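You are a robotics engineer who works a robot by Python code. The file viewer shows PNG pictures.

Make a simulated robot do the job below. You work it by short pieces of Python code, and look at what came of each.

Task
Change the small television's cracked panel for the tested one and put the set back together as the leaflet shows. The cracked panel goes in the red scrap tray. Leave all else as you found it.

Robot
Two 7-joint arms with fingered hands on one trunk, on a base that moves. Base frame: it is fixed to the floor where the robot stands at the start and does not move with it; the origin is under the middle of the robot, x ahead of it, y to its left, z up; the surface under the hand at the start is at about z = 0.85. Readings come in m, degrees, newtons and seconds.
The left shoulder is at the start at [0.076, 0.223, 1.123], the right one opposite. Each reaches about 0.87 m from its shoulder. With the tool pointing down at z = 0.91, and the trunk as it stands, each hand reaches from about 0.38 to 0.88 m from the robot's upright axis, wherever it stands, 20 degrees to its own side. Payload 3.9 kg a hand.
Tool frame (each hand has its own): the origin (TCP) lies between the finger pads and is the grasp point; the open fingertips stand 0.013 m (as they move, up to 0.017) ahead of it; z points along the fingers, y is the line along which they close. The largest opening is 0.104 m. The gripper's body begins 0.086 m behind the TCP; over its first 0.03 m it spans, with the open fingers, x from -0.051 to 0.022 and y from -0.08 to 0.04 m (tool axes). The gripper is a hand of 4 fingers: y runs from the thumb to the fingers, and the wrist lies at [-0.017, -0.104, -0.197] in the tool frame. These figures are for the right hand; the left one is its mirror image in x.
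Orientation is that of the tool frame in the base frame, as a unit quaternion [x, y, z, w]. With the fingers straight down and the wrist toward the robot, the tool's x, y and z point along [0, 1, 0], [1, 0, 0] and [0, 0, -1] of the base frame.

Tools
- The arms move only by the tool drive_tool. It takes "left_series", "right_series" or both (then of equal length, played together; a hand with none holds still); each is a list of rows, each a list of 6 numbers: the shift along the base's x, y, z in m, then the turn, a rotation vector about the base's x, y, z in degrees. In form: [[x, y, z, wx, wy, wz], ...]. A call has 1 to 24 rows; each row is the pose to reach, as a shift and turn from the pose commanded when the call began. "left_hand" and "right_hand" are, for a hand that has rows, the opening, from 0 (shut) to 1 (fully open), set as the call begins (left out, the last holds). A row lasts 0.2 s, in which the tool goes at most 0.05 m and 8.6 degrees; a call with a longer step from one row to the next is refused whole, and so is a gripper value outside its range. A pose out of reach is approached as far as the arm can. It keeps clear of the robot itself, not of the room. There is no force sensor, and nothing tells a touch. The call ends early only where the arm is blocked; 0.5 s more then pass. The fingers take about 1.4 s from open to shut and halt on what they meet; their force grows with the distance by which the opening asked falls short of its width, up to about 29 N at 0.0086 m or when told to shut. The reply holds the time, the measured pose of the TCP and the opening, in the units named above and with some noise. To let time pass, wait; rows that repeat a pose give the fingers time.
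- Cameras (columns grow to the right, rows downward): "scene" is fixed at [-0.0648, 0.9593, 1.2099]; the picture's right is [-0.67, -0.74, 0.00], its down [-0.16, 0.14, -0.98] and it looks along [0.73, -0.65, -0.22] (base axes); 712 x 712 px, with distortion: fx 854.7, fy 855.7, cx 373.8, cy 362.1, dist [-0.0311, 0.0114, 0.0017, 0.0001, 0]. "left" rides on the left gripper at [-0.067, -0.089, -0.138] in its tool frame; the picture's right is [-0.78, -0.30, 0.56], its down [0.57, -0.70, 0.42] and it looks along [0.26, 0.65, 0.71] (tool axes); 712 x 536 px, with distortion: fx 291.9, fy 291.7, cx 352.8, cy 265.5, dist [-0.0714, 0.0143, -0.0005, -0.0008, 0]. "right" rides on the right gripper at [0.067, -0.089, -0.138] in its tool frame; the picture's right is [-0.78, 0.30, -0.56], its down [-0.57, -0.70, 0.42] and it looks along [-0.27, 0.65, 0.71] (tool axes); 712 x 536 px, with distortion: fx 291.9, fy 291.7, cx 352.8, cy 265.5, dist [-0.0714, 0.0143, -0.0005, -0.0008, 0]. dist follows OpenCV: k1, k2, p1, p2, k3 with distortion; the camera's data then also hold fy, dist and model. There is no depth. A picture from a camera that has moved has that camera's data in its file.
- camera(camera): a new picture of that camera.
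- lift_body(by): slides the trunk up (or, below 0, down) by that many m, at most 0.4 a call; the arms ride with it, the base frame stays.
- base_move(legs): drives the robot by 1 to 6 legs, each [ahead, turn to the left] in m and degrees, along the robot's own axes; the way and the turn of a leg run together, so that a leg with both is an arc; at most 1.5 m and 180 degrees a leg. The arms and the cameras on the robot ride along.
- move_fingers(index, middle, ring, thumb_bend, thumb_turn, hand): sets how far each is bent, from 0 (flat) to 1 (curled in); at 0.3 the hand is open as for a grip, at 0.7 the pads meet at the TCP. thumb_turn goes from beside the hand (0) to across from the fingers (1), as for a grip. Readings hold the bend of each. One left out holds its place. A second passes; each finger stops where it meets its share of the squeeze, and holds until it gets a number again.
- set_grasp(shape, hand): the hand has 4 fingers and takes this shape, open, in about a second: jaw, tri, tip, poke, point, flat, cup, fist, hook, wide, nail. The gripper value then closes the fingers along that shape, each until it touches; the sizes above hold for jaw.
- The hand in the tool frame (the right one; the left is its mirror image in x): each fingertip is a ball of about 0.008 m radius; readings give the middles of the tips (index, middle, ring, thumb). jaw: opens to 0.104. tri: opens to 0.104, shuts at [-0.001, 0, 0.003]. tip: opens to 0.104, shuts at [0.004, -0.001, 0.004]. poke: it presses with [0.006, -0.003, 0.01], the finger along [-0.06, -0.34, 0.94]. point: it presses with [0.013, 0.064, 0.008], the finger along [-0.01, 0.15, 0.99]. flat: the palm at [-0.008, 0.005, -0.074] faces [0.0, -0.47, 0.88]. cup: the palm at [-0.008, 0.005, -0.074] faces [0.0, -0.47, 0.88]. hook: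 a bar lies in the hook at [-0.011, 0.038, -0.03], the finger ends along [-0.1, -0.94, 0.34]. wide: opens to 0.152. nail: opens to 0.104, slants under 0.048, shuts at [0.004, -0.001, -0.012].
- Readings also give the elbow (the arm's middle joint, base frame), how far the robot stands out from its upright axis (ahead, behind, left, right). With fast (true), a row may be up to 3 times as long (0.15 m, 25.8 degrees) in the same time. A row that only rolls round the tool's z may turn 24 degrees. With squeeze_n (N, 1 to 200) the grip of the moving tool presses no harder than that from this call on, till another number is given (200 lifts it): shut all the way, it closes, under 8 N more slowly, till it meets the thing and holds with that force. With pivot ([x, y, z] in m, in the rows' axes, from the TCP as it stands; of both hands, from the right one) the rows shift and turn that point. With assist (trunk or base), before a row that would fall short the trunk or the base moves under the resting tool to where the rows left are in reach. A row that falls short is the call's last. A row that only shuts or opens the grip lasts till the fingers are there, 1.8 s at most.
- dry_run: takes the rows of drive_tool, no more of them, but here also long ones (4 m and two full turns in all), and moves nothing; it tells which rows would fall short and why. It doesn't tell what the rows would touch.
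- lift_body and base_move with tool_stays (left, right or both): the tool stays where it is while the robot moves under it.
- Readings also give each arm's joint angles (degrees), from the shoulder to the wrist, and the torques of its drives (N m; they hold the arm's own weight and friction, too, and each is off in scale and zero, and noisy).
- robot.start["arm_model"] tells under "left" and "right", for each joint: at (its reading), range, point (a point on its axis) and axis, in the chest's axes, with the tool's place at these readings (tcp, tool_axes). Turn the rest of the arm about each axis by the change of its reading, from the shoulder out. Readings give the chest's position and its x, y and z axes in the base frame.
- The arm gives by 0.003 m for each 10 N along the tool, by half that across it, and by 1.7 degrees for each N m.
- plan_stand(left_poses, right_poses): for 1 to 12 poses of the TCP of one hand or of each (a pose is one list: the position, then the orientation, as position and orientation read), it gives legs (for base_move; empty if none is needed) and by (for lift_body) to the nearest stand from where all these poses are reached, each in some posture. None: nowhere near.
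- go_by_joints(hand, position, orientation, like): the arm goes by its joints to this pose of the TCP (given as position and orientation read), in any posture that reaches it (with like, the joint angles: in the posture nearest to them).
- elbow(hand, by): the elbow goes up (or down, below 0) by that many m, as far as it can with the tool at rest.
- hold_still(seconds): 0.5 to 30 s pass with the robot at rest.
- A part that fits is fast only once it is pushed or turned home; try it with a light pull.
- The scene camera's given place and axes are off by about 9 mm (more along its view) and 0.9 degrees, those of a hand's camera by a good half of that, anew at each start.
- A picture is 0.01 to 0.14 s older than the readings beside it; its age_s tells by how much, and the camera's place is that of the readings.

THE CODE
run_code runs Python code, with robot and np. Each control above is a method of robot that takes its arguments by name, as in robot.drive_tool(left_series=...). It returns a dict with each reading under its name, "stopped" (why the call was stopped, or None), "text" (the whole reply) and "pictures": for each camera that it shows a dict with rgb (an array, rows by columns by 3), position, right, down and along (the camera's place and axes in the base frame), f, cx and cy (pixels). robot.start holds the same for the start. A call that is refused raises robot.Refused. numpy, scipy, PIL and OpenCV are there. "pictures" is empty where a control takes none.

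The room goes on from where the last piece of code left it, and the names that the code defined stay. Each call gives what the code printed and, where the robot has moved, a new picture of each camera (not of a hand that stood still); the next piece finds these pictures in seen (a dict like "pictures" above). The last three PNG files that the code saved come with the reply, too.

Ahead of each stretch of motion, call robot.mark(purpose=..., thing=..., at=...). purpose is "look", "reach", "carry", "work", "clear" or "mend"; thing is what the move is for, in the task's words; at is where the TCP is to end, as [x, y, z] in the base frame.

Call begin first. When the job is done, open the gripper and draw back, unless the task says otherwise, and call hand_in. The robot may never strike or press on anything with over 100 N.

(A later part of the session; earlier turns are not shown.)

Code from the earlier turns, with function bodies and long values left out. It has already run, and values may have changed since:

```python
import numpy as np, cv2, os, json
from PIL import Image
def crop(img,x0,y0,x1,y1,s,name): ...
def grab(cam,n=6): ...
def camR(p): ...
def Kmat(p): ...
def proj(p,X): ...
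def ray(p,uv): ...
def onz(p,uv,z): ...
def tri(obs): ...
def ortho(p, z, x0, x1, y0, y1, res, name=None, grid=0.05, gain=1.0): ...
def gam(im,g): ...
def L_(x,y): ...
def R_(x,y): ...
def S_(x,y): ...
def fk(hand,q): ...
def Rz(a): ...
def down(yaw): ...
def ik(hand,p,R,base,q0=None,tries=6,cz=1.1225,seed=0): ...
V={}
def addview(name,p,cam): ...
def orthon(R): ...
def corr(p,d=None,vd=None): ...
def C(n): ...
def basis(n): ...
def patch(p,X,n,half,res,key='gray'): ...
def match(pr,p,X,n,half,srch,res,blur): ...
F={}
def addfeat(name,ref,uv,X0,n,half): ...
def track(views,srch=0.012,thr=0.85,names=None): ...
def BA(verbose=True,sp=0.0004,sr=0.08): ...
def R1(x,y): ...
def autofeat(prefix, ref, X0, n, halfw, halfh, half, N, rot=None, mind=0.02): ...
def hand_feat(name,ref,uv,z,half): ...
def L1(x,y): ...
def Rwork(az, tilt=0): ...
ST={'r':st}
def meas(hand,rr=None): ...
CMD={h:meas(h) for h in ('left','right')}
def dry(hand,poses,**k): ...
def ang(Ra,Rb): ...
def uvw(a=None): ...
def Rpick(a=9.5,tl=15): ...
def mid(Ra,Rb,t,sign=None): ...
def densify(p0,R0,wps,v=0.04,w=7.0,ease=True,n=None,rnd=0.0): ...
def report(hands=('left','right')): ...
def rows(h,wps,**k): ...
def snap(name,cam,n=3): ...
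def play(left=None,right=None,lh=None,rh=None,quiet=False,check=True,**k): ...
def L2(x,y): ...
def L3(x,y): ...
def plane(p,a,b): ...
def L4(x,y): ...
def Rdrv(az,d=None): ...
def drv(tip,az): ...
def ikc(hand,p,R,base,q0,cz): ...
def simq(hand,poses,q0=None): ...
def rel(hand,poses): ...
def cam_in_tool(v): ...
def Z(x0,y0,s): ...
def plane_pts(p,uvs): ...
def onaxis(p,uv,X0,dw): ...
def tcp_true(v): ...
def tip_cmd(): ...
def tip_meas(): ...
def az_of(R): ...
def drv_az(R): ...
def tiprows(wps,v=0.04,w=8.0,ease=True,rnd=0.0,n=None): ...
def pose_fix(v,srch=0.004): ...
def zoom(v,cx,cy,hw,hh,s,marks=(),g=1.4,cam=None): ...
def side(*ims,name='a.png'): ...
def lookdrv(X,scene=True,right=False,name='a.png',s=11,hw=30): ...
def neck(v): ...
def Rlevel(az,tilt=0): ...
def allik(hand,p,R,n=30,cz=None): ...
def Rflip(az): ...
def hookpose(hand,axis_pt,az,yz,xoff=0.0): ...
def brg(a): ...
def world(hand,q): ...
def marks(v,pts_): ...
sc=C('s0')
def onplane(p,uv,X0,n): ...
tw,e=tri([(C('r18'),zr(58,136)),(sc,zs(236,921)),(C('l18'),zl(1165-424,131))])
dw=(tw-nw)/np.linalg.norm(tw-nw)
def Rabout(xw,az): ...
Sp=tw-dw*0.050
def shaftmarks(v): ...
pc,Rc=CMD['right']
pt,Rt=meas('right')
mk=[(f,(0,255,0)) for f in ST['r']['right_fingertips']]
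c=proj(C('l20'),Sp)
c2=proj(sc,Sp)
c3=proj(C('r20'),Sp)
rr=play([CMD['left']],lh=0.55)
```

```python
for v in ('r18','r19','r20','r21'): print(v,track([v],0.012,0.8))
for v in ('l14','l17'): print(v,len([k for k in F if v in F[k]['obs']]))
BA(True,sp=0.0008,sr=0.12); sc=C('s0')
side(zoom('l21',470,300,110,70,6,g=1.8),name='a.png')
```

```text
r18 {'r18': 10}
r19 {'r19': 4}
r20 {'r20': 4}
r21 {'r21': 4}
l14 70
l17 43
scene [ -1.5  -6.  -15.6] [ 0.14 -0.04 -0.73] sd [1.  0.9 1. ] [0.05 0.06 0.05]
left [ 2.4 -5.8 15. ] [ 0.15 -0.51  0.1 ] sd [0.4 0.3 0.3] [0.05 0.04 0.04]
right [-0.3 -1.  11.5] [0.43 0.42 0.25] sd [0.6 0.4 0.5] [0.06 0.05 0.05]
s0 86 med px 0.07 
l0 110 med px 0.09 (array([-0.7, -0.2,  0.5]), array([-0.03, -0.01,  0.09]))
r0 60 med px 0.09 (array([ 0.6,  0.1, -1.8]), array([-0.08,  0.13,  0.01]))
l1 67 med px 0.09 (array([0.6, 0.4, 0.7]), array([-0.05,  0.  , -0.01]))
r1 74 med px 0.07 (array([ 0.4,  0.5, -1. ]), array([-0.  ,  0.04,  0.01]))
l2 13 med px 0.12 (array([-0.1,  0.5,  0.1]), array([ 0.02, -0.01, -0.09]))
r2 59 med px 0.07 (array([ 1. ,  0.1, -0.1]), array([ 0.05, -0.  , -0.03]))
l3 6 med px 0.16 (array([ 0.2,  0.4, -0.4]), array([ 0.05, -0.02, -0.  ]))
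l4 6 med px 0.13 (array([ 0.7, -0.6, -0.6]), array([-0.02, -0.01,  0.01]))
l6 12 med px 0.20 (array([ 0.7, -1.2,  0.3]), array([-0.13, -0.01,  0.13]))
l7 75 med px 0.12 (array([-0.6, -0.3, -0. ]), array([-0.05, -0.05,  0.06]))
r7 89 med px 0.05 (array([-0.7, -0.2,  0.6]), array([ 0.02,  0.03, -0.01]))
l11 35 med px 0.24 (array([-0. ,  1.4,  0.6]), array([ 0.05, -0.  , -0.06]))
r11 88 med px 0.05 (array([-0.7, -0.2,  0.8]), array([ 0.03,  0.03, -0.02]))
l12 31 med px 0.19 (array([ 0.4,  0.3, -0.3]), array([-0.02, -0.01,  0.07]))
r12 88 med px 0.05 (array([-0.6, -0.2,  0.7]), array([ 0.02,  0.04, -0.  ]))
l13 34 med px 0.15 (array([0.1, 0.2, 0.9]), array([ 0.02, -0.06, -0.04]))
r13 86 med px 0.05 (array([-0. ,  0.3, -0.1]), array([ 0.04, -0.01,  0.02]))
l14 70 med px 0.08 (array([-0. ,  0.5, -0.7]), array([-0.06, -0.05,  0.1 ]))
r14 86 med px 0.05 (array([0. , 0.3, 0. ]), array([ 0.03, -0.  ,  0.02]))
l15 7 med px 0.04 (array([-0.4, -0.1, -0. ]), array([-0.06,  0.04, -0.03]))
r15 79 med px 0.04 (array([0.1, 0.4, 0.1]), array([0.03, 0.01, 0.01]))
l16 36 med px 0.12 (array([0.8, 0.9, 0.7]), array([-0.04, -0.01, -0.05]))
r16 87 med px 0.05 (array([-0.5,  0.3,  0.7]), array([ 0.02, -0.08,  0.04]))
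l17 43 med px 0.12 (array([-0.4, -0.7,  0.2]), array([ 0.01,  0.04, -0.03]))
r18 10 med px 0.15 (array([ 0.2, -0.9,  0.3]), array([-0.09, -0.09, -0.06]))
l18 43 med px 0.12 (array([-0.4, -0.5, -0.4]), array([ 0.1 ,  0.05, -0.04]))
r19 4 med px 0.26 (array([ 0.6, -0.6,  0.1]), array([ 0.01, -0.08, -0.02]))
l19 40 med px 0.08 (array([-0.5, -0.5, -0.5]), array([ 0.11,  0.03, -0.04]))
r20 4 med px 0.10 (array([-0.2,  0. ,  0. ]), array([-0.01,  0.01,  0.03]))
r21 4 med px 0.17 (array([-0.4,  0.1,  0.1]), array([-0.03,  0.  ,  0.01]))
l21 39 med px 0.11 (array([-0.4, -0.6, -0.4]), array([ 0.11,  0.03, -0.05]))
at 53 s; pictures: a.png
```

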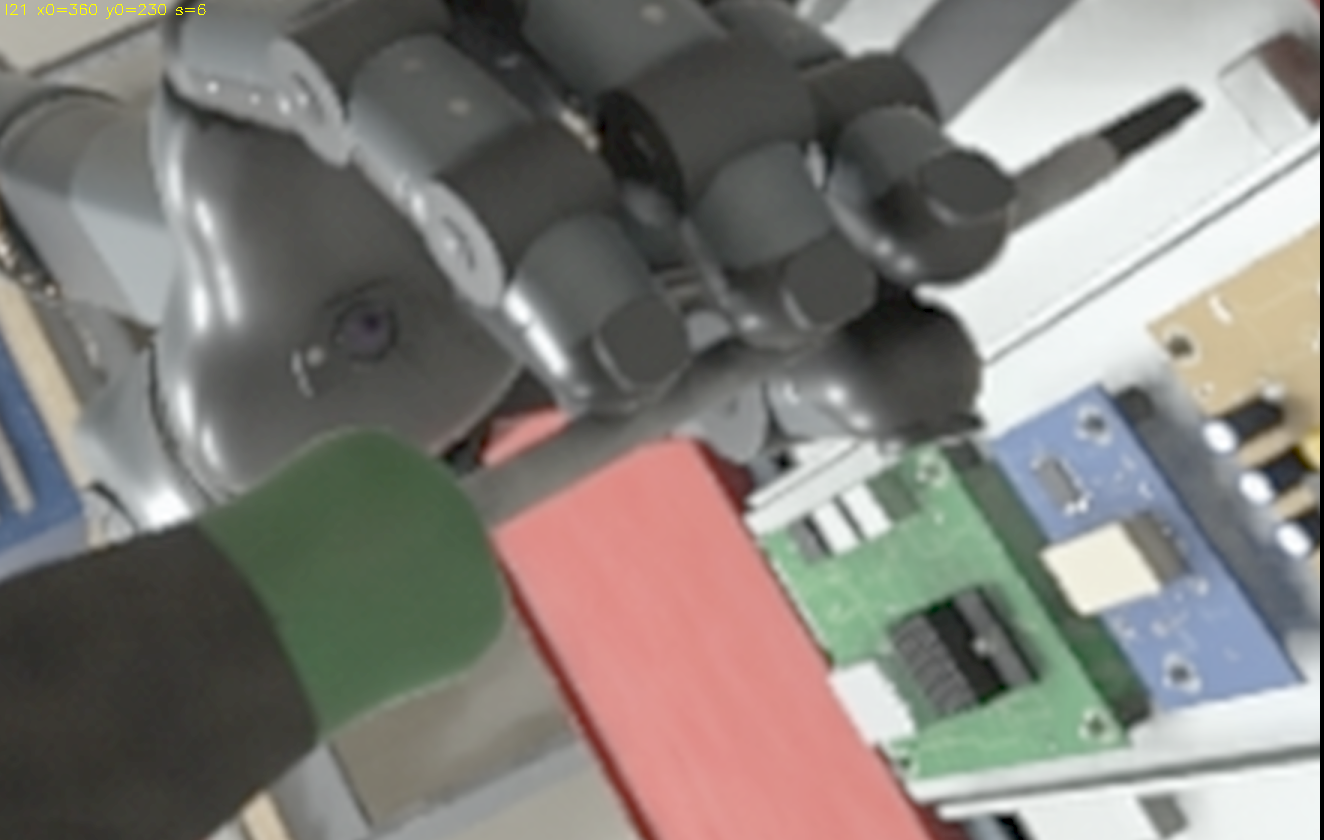

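```python
zl=Z(360,230,6); zs=Z(275,220,5); zr=Z(270,270,3)
tw,e=tri([(C('r21'),zr(647-604,13)),(sc,zs(330,905)),(C('l21'),zl(1195,97))]); print(tw,e)
bw,e=tri([(C('r21'),zr(1138-604,382)),(sc,zs(267,326)),(C('l21'),zl(257,626))]); print(bw,e,np.linalg.norm(bw-tw))
dw=(tw-bw)/np.linalg.norm(tw-bw); print(dw,np.degrees(np.arccos(-dw[2])))
pt,Rt=tcp_true('l21')
for s_ in (0.125,0.156,0.19): print(s_,np.round(Rt.T@(tw-dw*s_-pt),4))
pr_,Rr__=meas('right'); print('in right',Rr__.T@(tw-dw*0.05-pr_),Rr__.T@dw)
for az in (-60,-50,-70):
    Rl=Rabout(-dw,az); G=tw-dw*0.143; pl=G-Rl@[0,0.0,-0.057]
    print(az,np.round(pl,3),dry('left',[(G-Rl@[0,0,-0.01],Rl),(pl,Rl)]).split('\n')[0])
```

```text
[0.60018264 0.40945514 0.9816558 ] [array([1.2, 1. ]), array([0.2, 0.7]), array([0.4, 0.2])]
[0.60674947 0.41669594 1.10627771] [array([-1.6, -1.2]), array([ 0.9, -0.5]), array([-0.2,  1.2])] 0.12500468725925665
[-0.05253268 -0.05792424 -0.99693786] 4.484984126046974
0.125 [-0.0227 -0.0014  0.0316]
0.156 [ 0.0054 -0.0056  0.0192]
0.19 [ 0.0362 -0.0102  0.0056]
in right [ 0.00014694 -0.00219784  0.00040852] [ 0.99843104  0.04791261 -0.02898006]
-60 [0.636 0.368 1.126] every row is in reach
-50 [0.644 0.374 1.125] every row is in reach
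-70 [0.627 0.364 1.126] every row is in reach
at 53 s; pictures: scene
```

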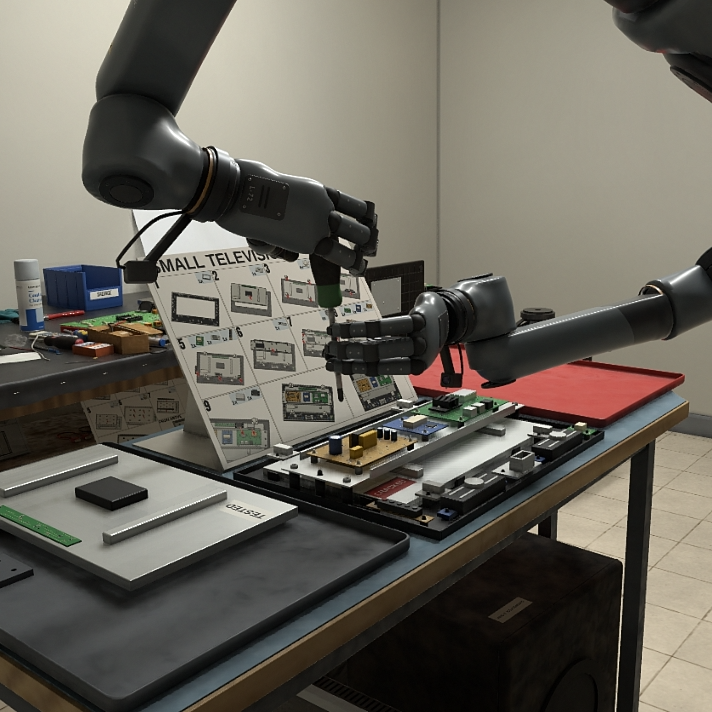

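```python
Rl=Rabout(-dw,-62); G=tw-dw*0.143; pl=G-Rl@[0,0.0,-0.057]
off=CMD['left'][0]-pt; print(off)
rr=play(rows('left',[(G-Rl@[0,0,-0.01]+off*.5,Rl),(pl+off*.3,Rl)],v=0.015,w=7),lh=0.85); print(rr['right_fingertips'],rr['left_fingertips'],rr['right_width'])
snap('r22','right');snap('l22','left');snap('s22','scene'); print(pose_fix('l22'))
side(zoom('s22',335,320,70,100,5,[(proj(sc,tw-dw*t_),(255,0,0)) for t_ in(0,0.05,0.1,0.125)],g=2.2),zoom('r22',420,370,150,100,3,g=1.8),name='a.png')
```

```text
[-0.00148597 -0.00329871 -0.00069364]
left p [0.6343 0.3676 1.1247] err mm [ 0.2  1.1 -0.8] deg [ 0.03  0.   -0.08] w 0.0878 q [96.4, 65.5, -128.3, 76.5, -144.5, -93.2, 146.2] tq [15.29, 3.33, 6.01, -2.8, 0.94, -0.56, 0.07]
t 55.5 stopped None chest [0.117, 0.1736, 1.2824]
[[0.007, 0.0041, 0.0051], [-0.0115, 0.0059, 0.003], [-0.03, 0.0063, 0.0005], [-0.0001, -0.0106, 0.0031]] [[-0.0123, 0.0509, 0.004], [0.011, 0.0523, 0.0035], [0.034, 0.0512, 0.0005], [0.0001, -0.0532, 0.003]] 0.0
(14, np.float64(0.10879903343624164))
at 55 s; pictures: scene, left, a.png
```

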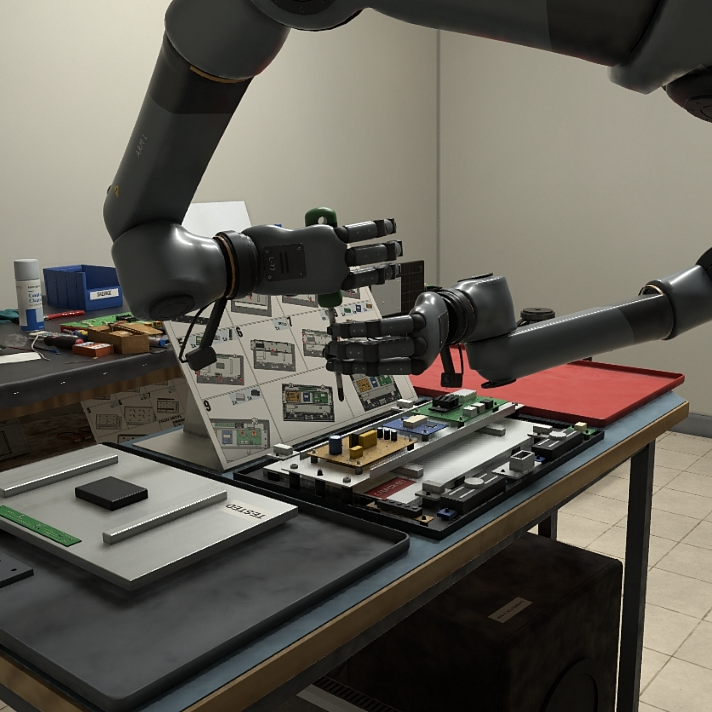

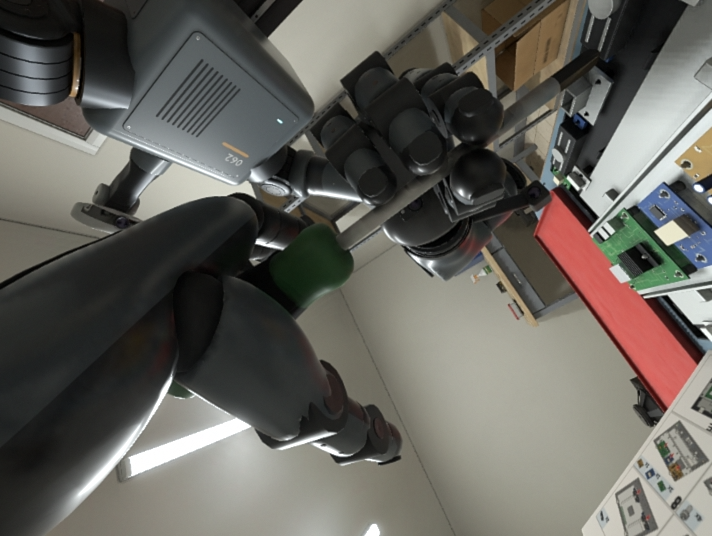

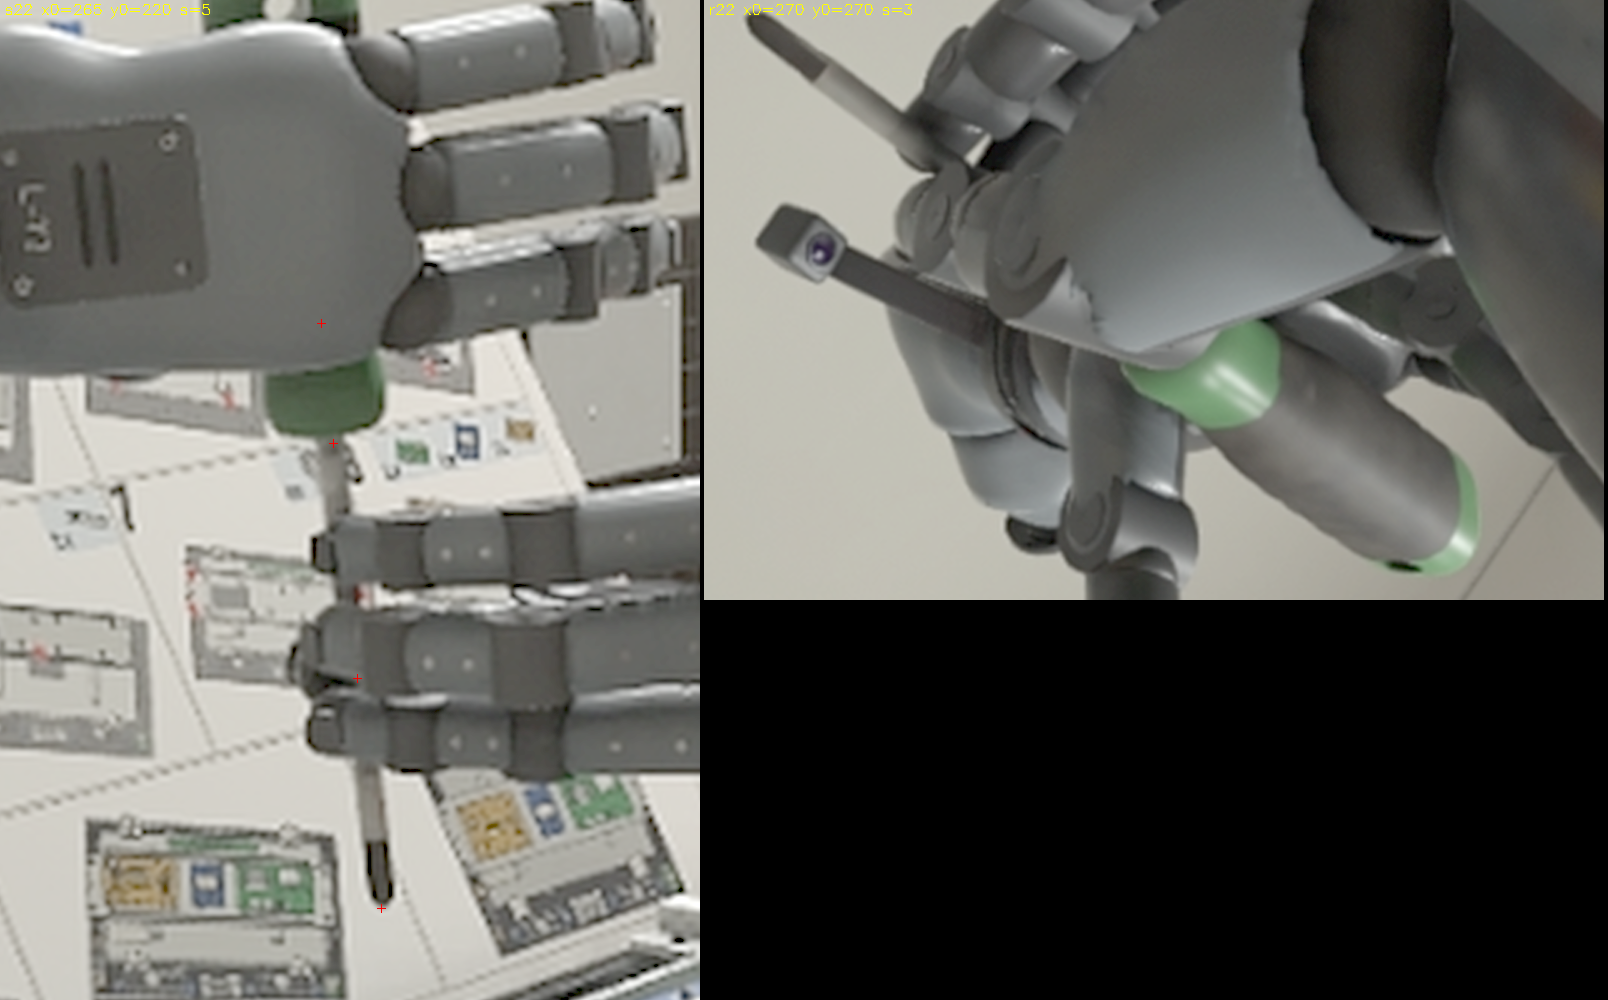

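```python
rr=robot.move_fingers(index=1.0,middle=1.0,ring=1.0,hand='left'); ST['r']=rr
print(rr['left_fingertips'],rr['left_bend'],rr['right_fingertips']); report()
snap('r23','right');snap('l23','left');snap('s23','scene')
side(zoom('s23',335,305,70,110,4.5,[(proj(sc,tw-dw*t_),(255,0,0)) for t_ in(0,0.05,0.1,0.125)],g=2.2),zoom('r23',420,370,150,120,3,g=1.8),name='a.png')
Image.fromarray(gam(V['l23']['rgb'],1.8)).save('b.png')
```

```text
[[-0.0099, 0.0394, 0.0043], [0.0113, 0.0398, 0.0043], [0.0331, 0.0408, 0.0012], [0.0001, -0.0532, 0.003]] [0.45, 0.45, 0.45, 0.36, 0.98] [[0.007, 0.0041, 0.0051], [-0.0115, 0.0059, 0.003], [-0.03, 0.0063, 0.0005], [-0.0001, -0.0106, 0.0031]]
left p [0.6343 0.3678 1.1245] err mm [ 0.2  1.3 -1. ] deg [0.07 0.08 0.1 ] w 0.0788 q [96.4, 65.5, -128.3, 76.5, -144.5, -93.2, 146.2] tq [15.89, 3.59, 5.78, -3.02, 0.88, -0.63, 0.11]
right p [0.6007 0.4131 1.0316] err mm [ 1.2  0.2 -0.8] deg [-0.14 -0.08  0.13] w 0.0 q [39.0, 24.7, -63.9, 82.2, -33.8, 33.6, -13.7] tq [14.48, 0.27, 7.73, 5.84, 0.26, 0.3, -0.05]
t 56.7 stopped None chest [0.1172, 0.1738, 1.2824]
at 57 s; pictures: scene, left, a.png, b.png
```

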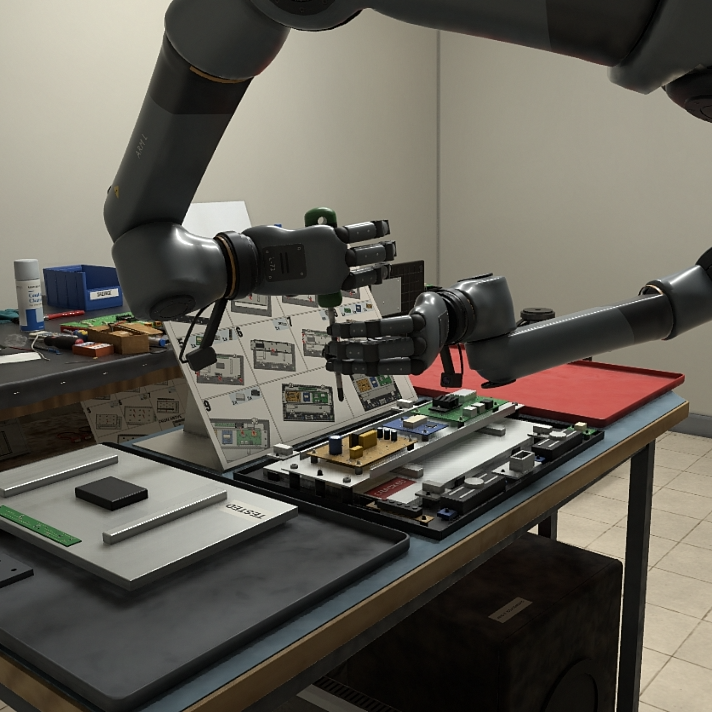

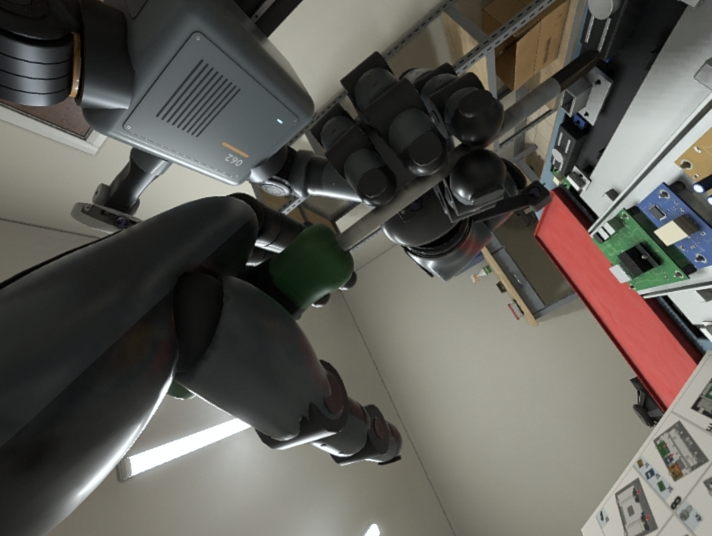

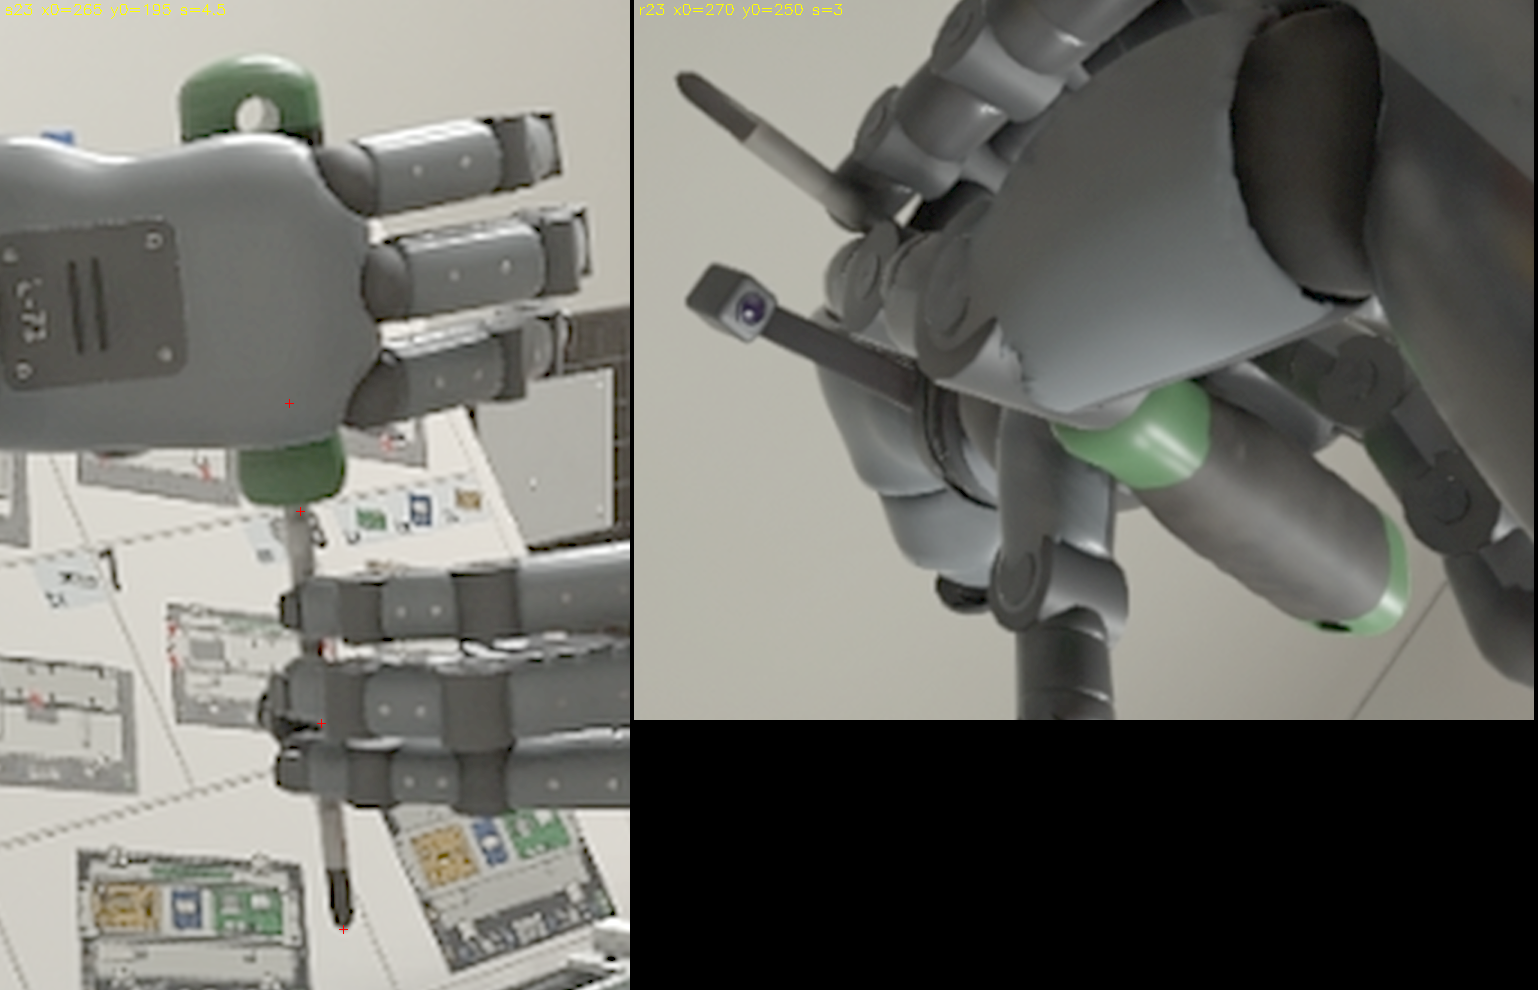

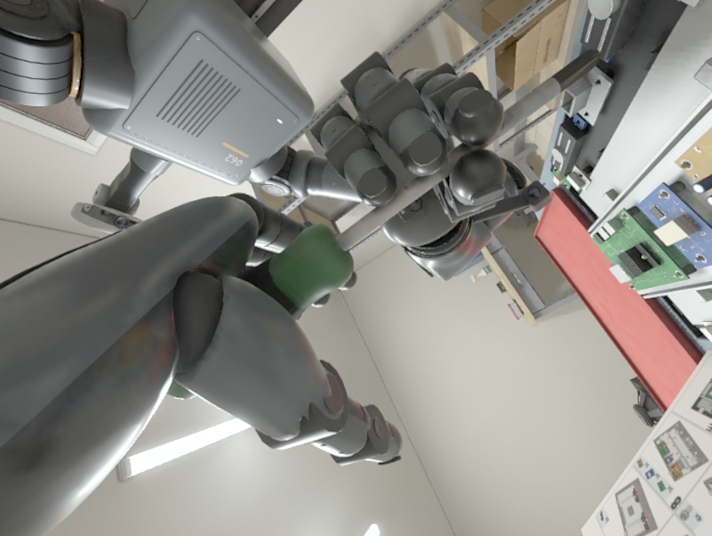

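```python
rr=play([CMD['left']],squeeze_n=12,quiet=True); print(rr['left_bend'],rr['time_s'])
rr=robot.move_fingers(index=1.0,middle=1.0,ring=1.0,hand='left'); ST['r']=rr
print(rr['left_fingertips'],rr['left_bend'],rr['right_fingertips']); report()
snap('r23','right');snap('l23','left');snap('s23','scene')
side(zoom('s23',335,305,70,110,4.5,[(proj(sc,tw-dw*t_),(255,0,0)) for t_ in(0,0.05,0.1,0.125)],g=2.2),zoom('r23',420,370,150,120,3,g=1.8),name='a.png')
Image.fromarray(gam(V['l23']['rgb'],1.8)).save('b.png')
```

```text
[0.56, 0.57, 0.56, 0.36, 0.98] 57.4
[[-0.0067, -0.0001, -0.0027], [0.0113, 0.0042, -0.0081], [0.0297, 0.0033, -0.008], [0.0001, -0.0532, 0.003]] [0.74, 0.74, 0.74, 0.36, 0.98] [[0.007, 0.0041, 0.0051], [-0.0115, 0.0059, 0.003], [-0.03, 0.0063, 0.0005], [-0.0001, -0.0106, 0.0031]]
left p [0.6343 0.3678 1.1244] err mm [ 0.2  1.3 -1.1] deg [ 0.03  0.   -0.08] w 0.0394 q [96.4, 65.5, -128.3, 76.5, -144.5, -93.2, 146.2] tq [15.9, 3.5, 5.87, -3.03, 0.86, -0.62, 0.05]
right p [0.6008 0.4131 1.0316] err mm [ 1.3  0.2 -0.8] deg [-0.14 -0.08  0.13] w 0.0 q [39.0, 24.7, -63.9, 82.2, -33.8, 33.6, -13.7] tq [15.29, -0.48, 7.84, 5.5, 0.25, 0.3, -0.06]
t 58.7 stopped None chest [0.1172, 0.1738, 1.2824]
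at 59 s; pictures: scene, left, a.png, b.png
```

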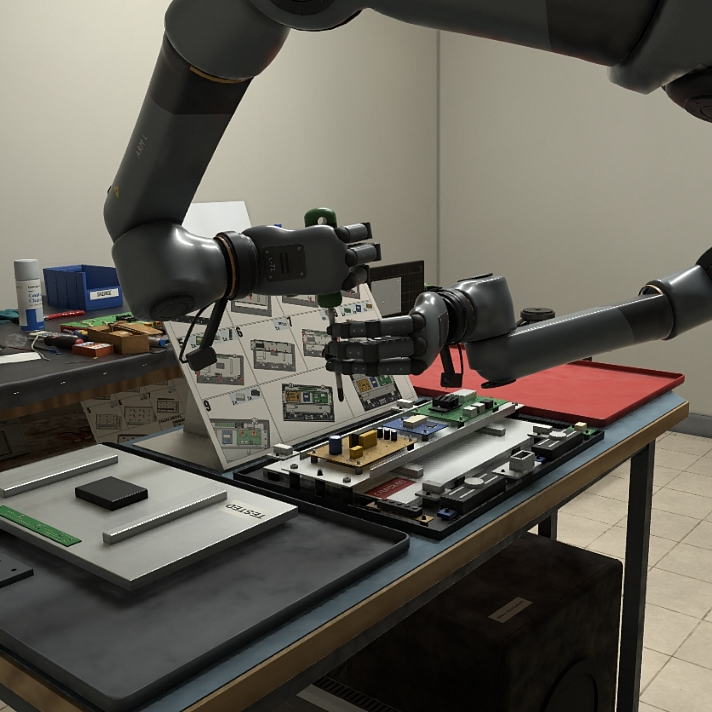

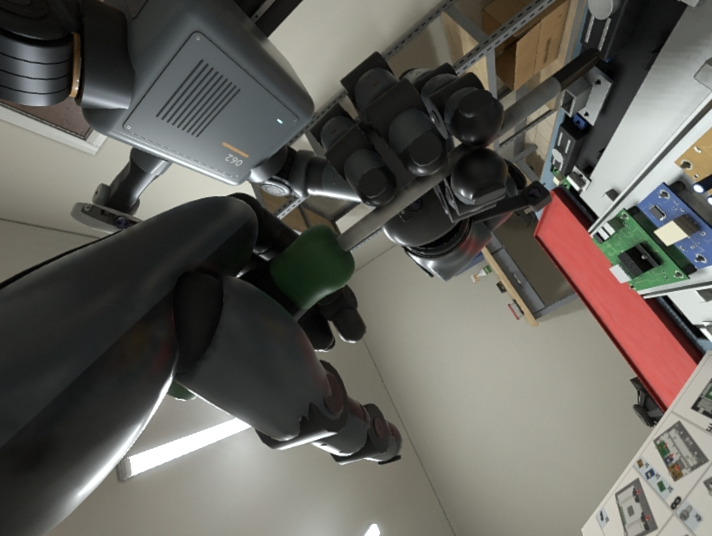

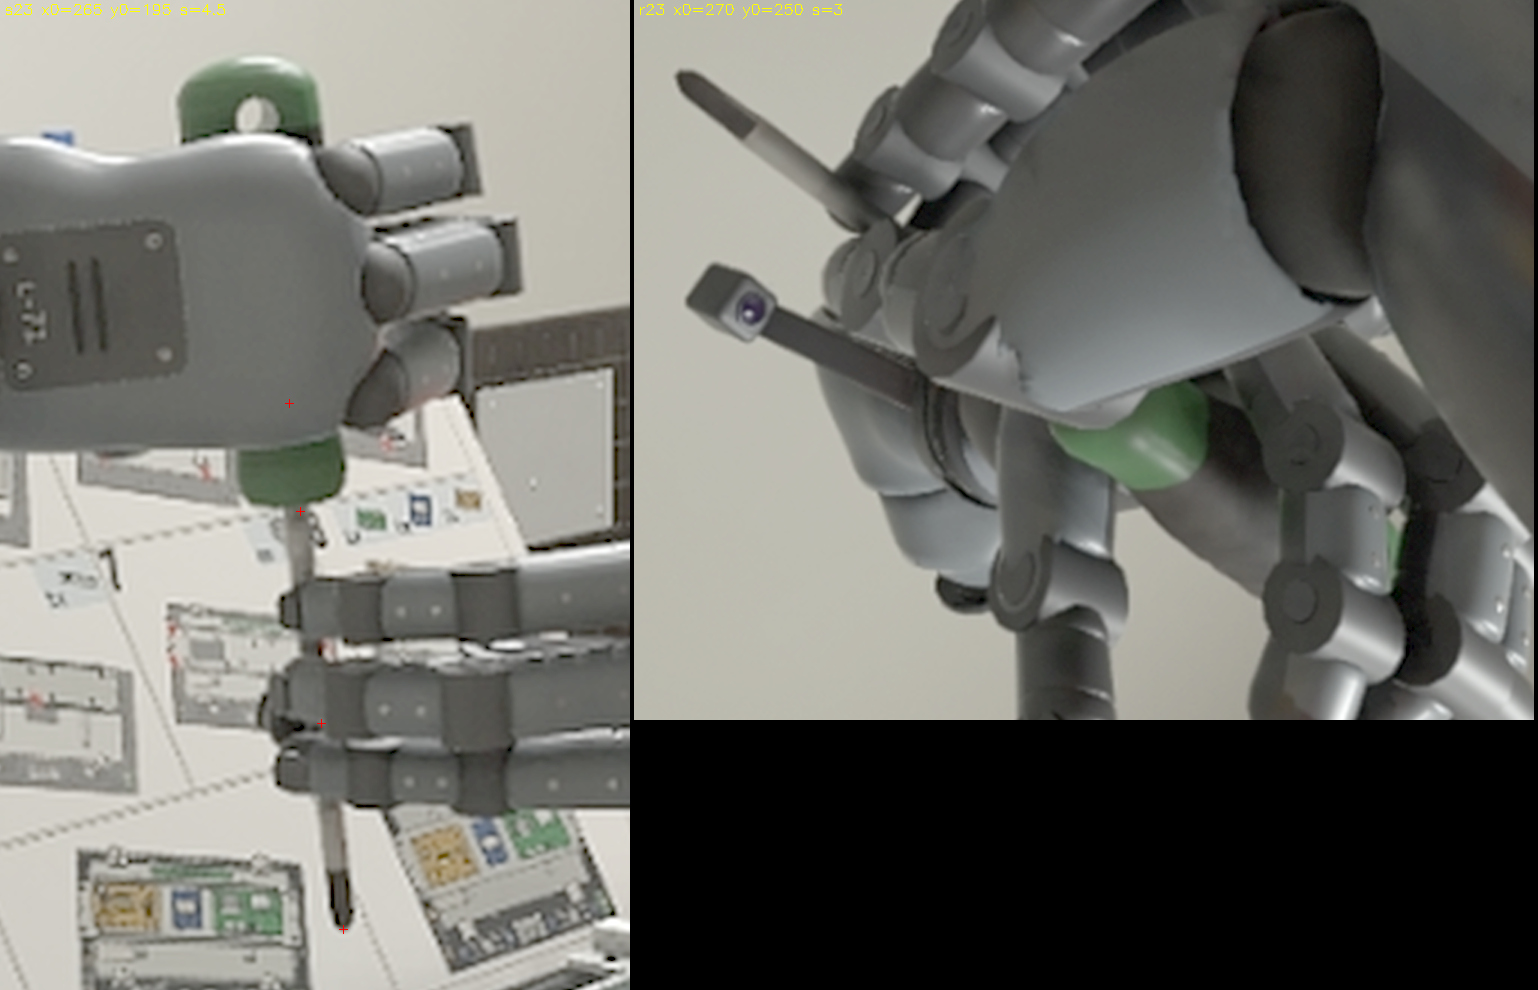

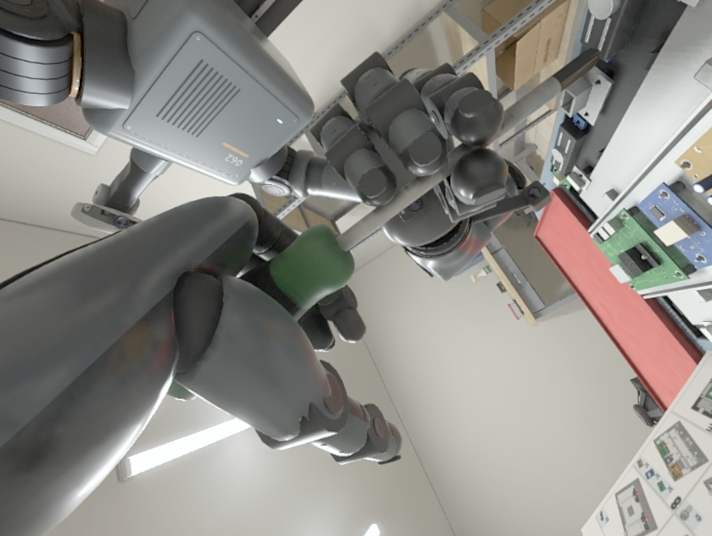

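```python
rr=robot.hold_still(seconds=2.5); ST['r']=rr
print(rr['left_fingertips'],rr['left_bend'],rr['right_fingertips']); report()
snap('r23','right');snap('l23','left');snap('s23','scene')
side(zoom('s23',335,305,70,110,4.5,[(proj(sc,tw-dw*t_),(255,0,0)) for t_ in(0,0.05,0.1,0.125)],g=2.2),zoom('r23',420,370,150,120,3,g=1.8),name='a.png')
Image.fromarray(gam(V['l23']['rgb'],1.8)).save('b.png')
```

```text
[[-0.0063, -0.0173, -0.0239], [0.011, -0.0182, -0.0412], [0.0277, -0.0228, -0.0412], [0.0001, -0.0532, 0.003]] [0.85, 0.92, 0.9, 0.36, 0.98] [[0.0072, 0.0031, 0.0038], [-0.0111, 0.0056, 0.003], [-0.0304, 0.0039, 0.0004], [-0.0007, -0.0057, 0.0013]]
left p [0.6343 0.3678 1.1245] err mm [ 0.2  1.3 -1. ] deg [ 0.03  0.   -0.08] w 0.0304 q [96.4, 65.5, -128.3, 76.5, -144.5, -93.2, 146.2] tq [15.6, 3.15, 5.87, -3.08, 0.84, -0.6, 0.09]
right p [0.6007 0.4131 1.0315] err mm [ 1.2  0.2 -0.9] deg [-0.14 -0.08  0.13] w 0.0 q [39.0, 24.7, -63.9, 82.2, -33.9, 33.6, -13.7] tq [14.66, -0.93, 8.51, 5.17, 0.38, 0.27, -0.14]
t 61.2 stopped None chest [0.1172, 0.1738, 1.2824]
at 61 s; pictures: scene, left, a.png, b.png
```

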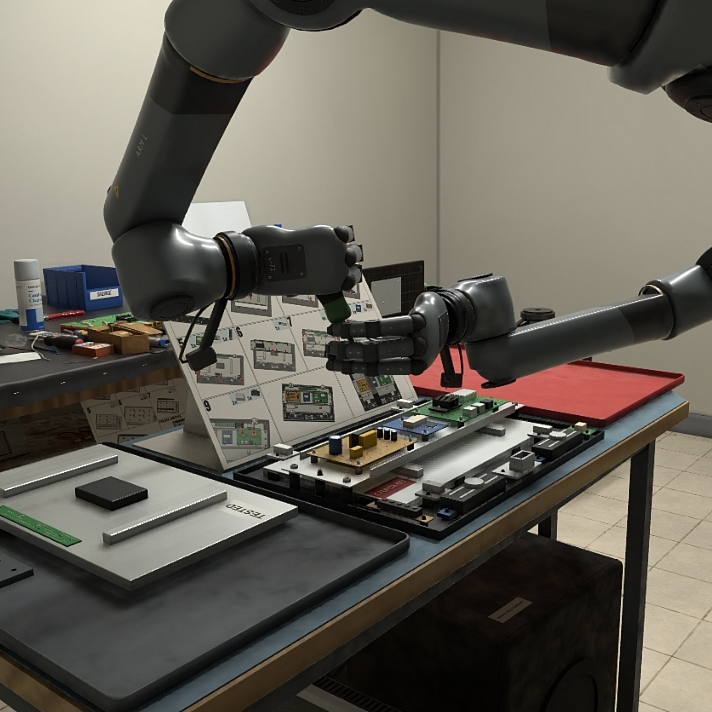

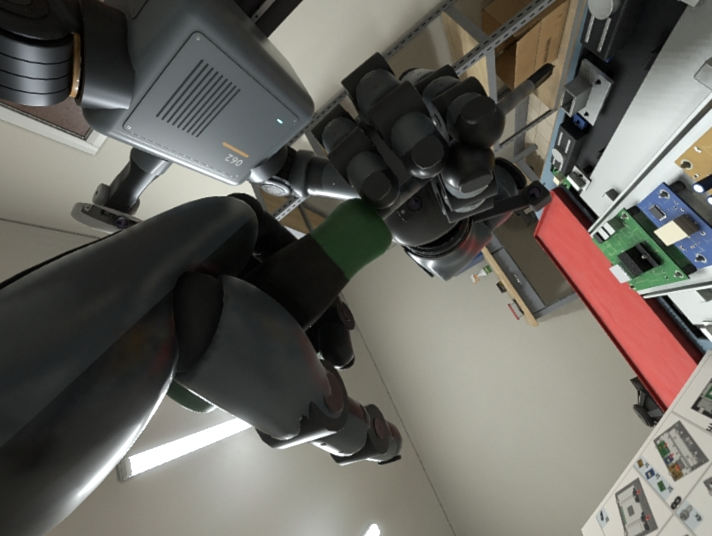

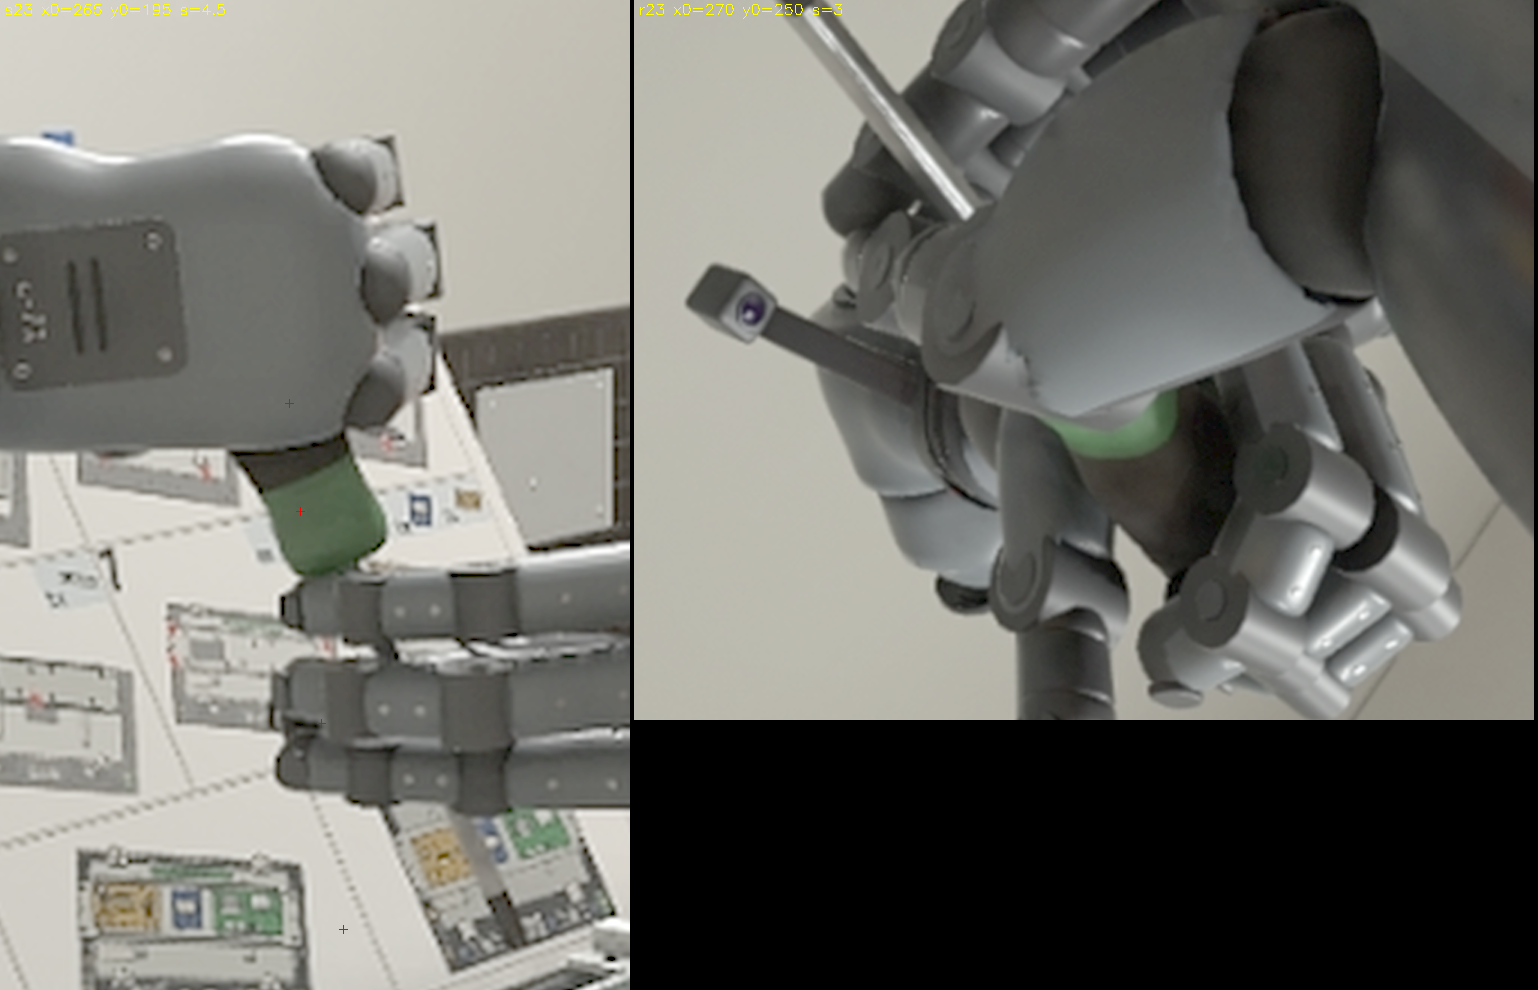

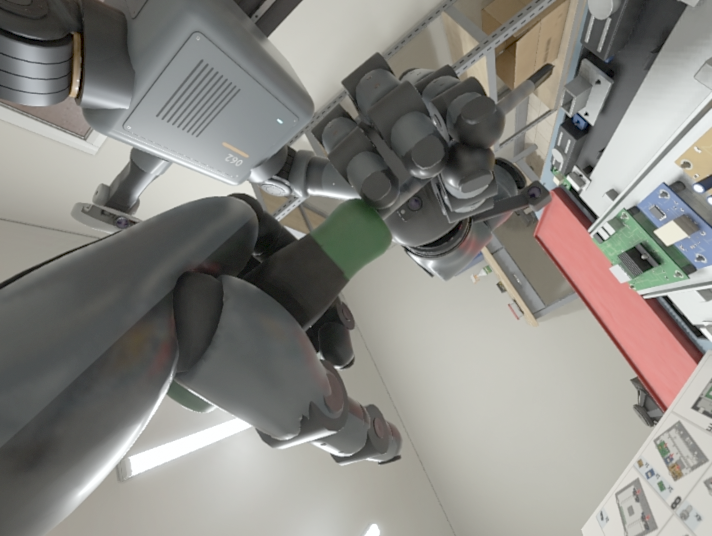

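```python
rr=play([CMD['left']],squeeze_n=200,quiet=True); print(rr['left_bend'],rr['time_s'])
rr=robot.move_fingers(index=1.0,middle=1.0,ring=1.0,hand='left'); ST['r']=rr
print(rr['left_fingertips'],rr['left_bend'],rr['right_fingertips']); report()
snap('r24','right');snap('l24','left');snap('s24','scene')
side(zoom('s24',345,315,70,110,4.5,g=2.2),zoom('r24',400,320,150,160,3,g=1.8),name='a.png')
Image.fromarray(gam(V['l24']['rgb'],1.8)).save('b.png')
```

```text
[0.88, 0.96, 0.93, 0.36, 0.98] 61.9
[[-0.0071, -0.013, -0.047], [0.0115, -0.0128, -0.0522], [0.0306, -0.0111, -0.0602], [0.0001, -0.0532, 0.003]] [0.95, 0.97, 0.99, 0.36, 0.98] [[0.0067, 0.0032, 0.0041], [-0.0108, 0.0049, 0.0029], [-0.0299, 0.0059, 0.0001], [-0.0011, -0.0072, 0.0036]]
left p [0.6341 0.3677 1.1244] err mm [ 0.   1.2 -1.1] deg [0.16 0.22 0.09] w 0.0501 q [96.4, 65.5, -128.4, 76.6, -144.5, -93.2, 146.3] tq [16.31, 4.06, 5.76, -2.92, 0.89, -0.45, 0.04]
right p [0.601  0.413  1.0315] err mm [ 1.5  0.1 -0.9] deg [-0.14 -0.08  0.13] w 0.0 q [39.0, 24.7, -63.9, 82.1, -33.9, 33.7, -13.7] tq [15.37, -0.83, 7.48, 5.23, 0.35, 0.47, -0.02]
t 63.2 stopped None chest [0.1172, 0.1738, 1.2824]
at 63 s; pictures: scene, left, a.png, b.png
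```

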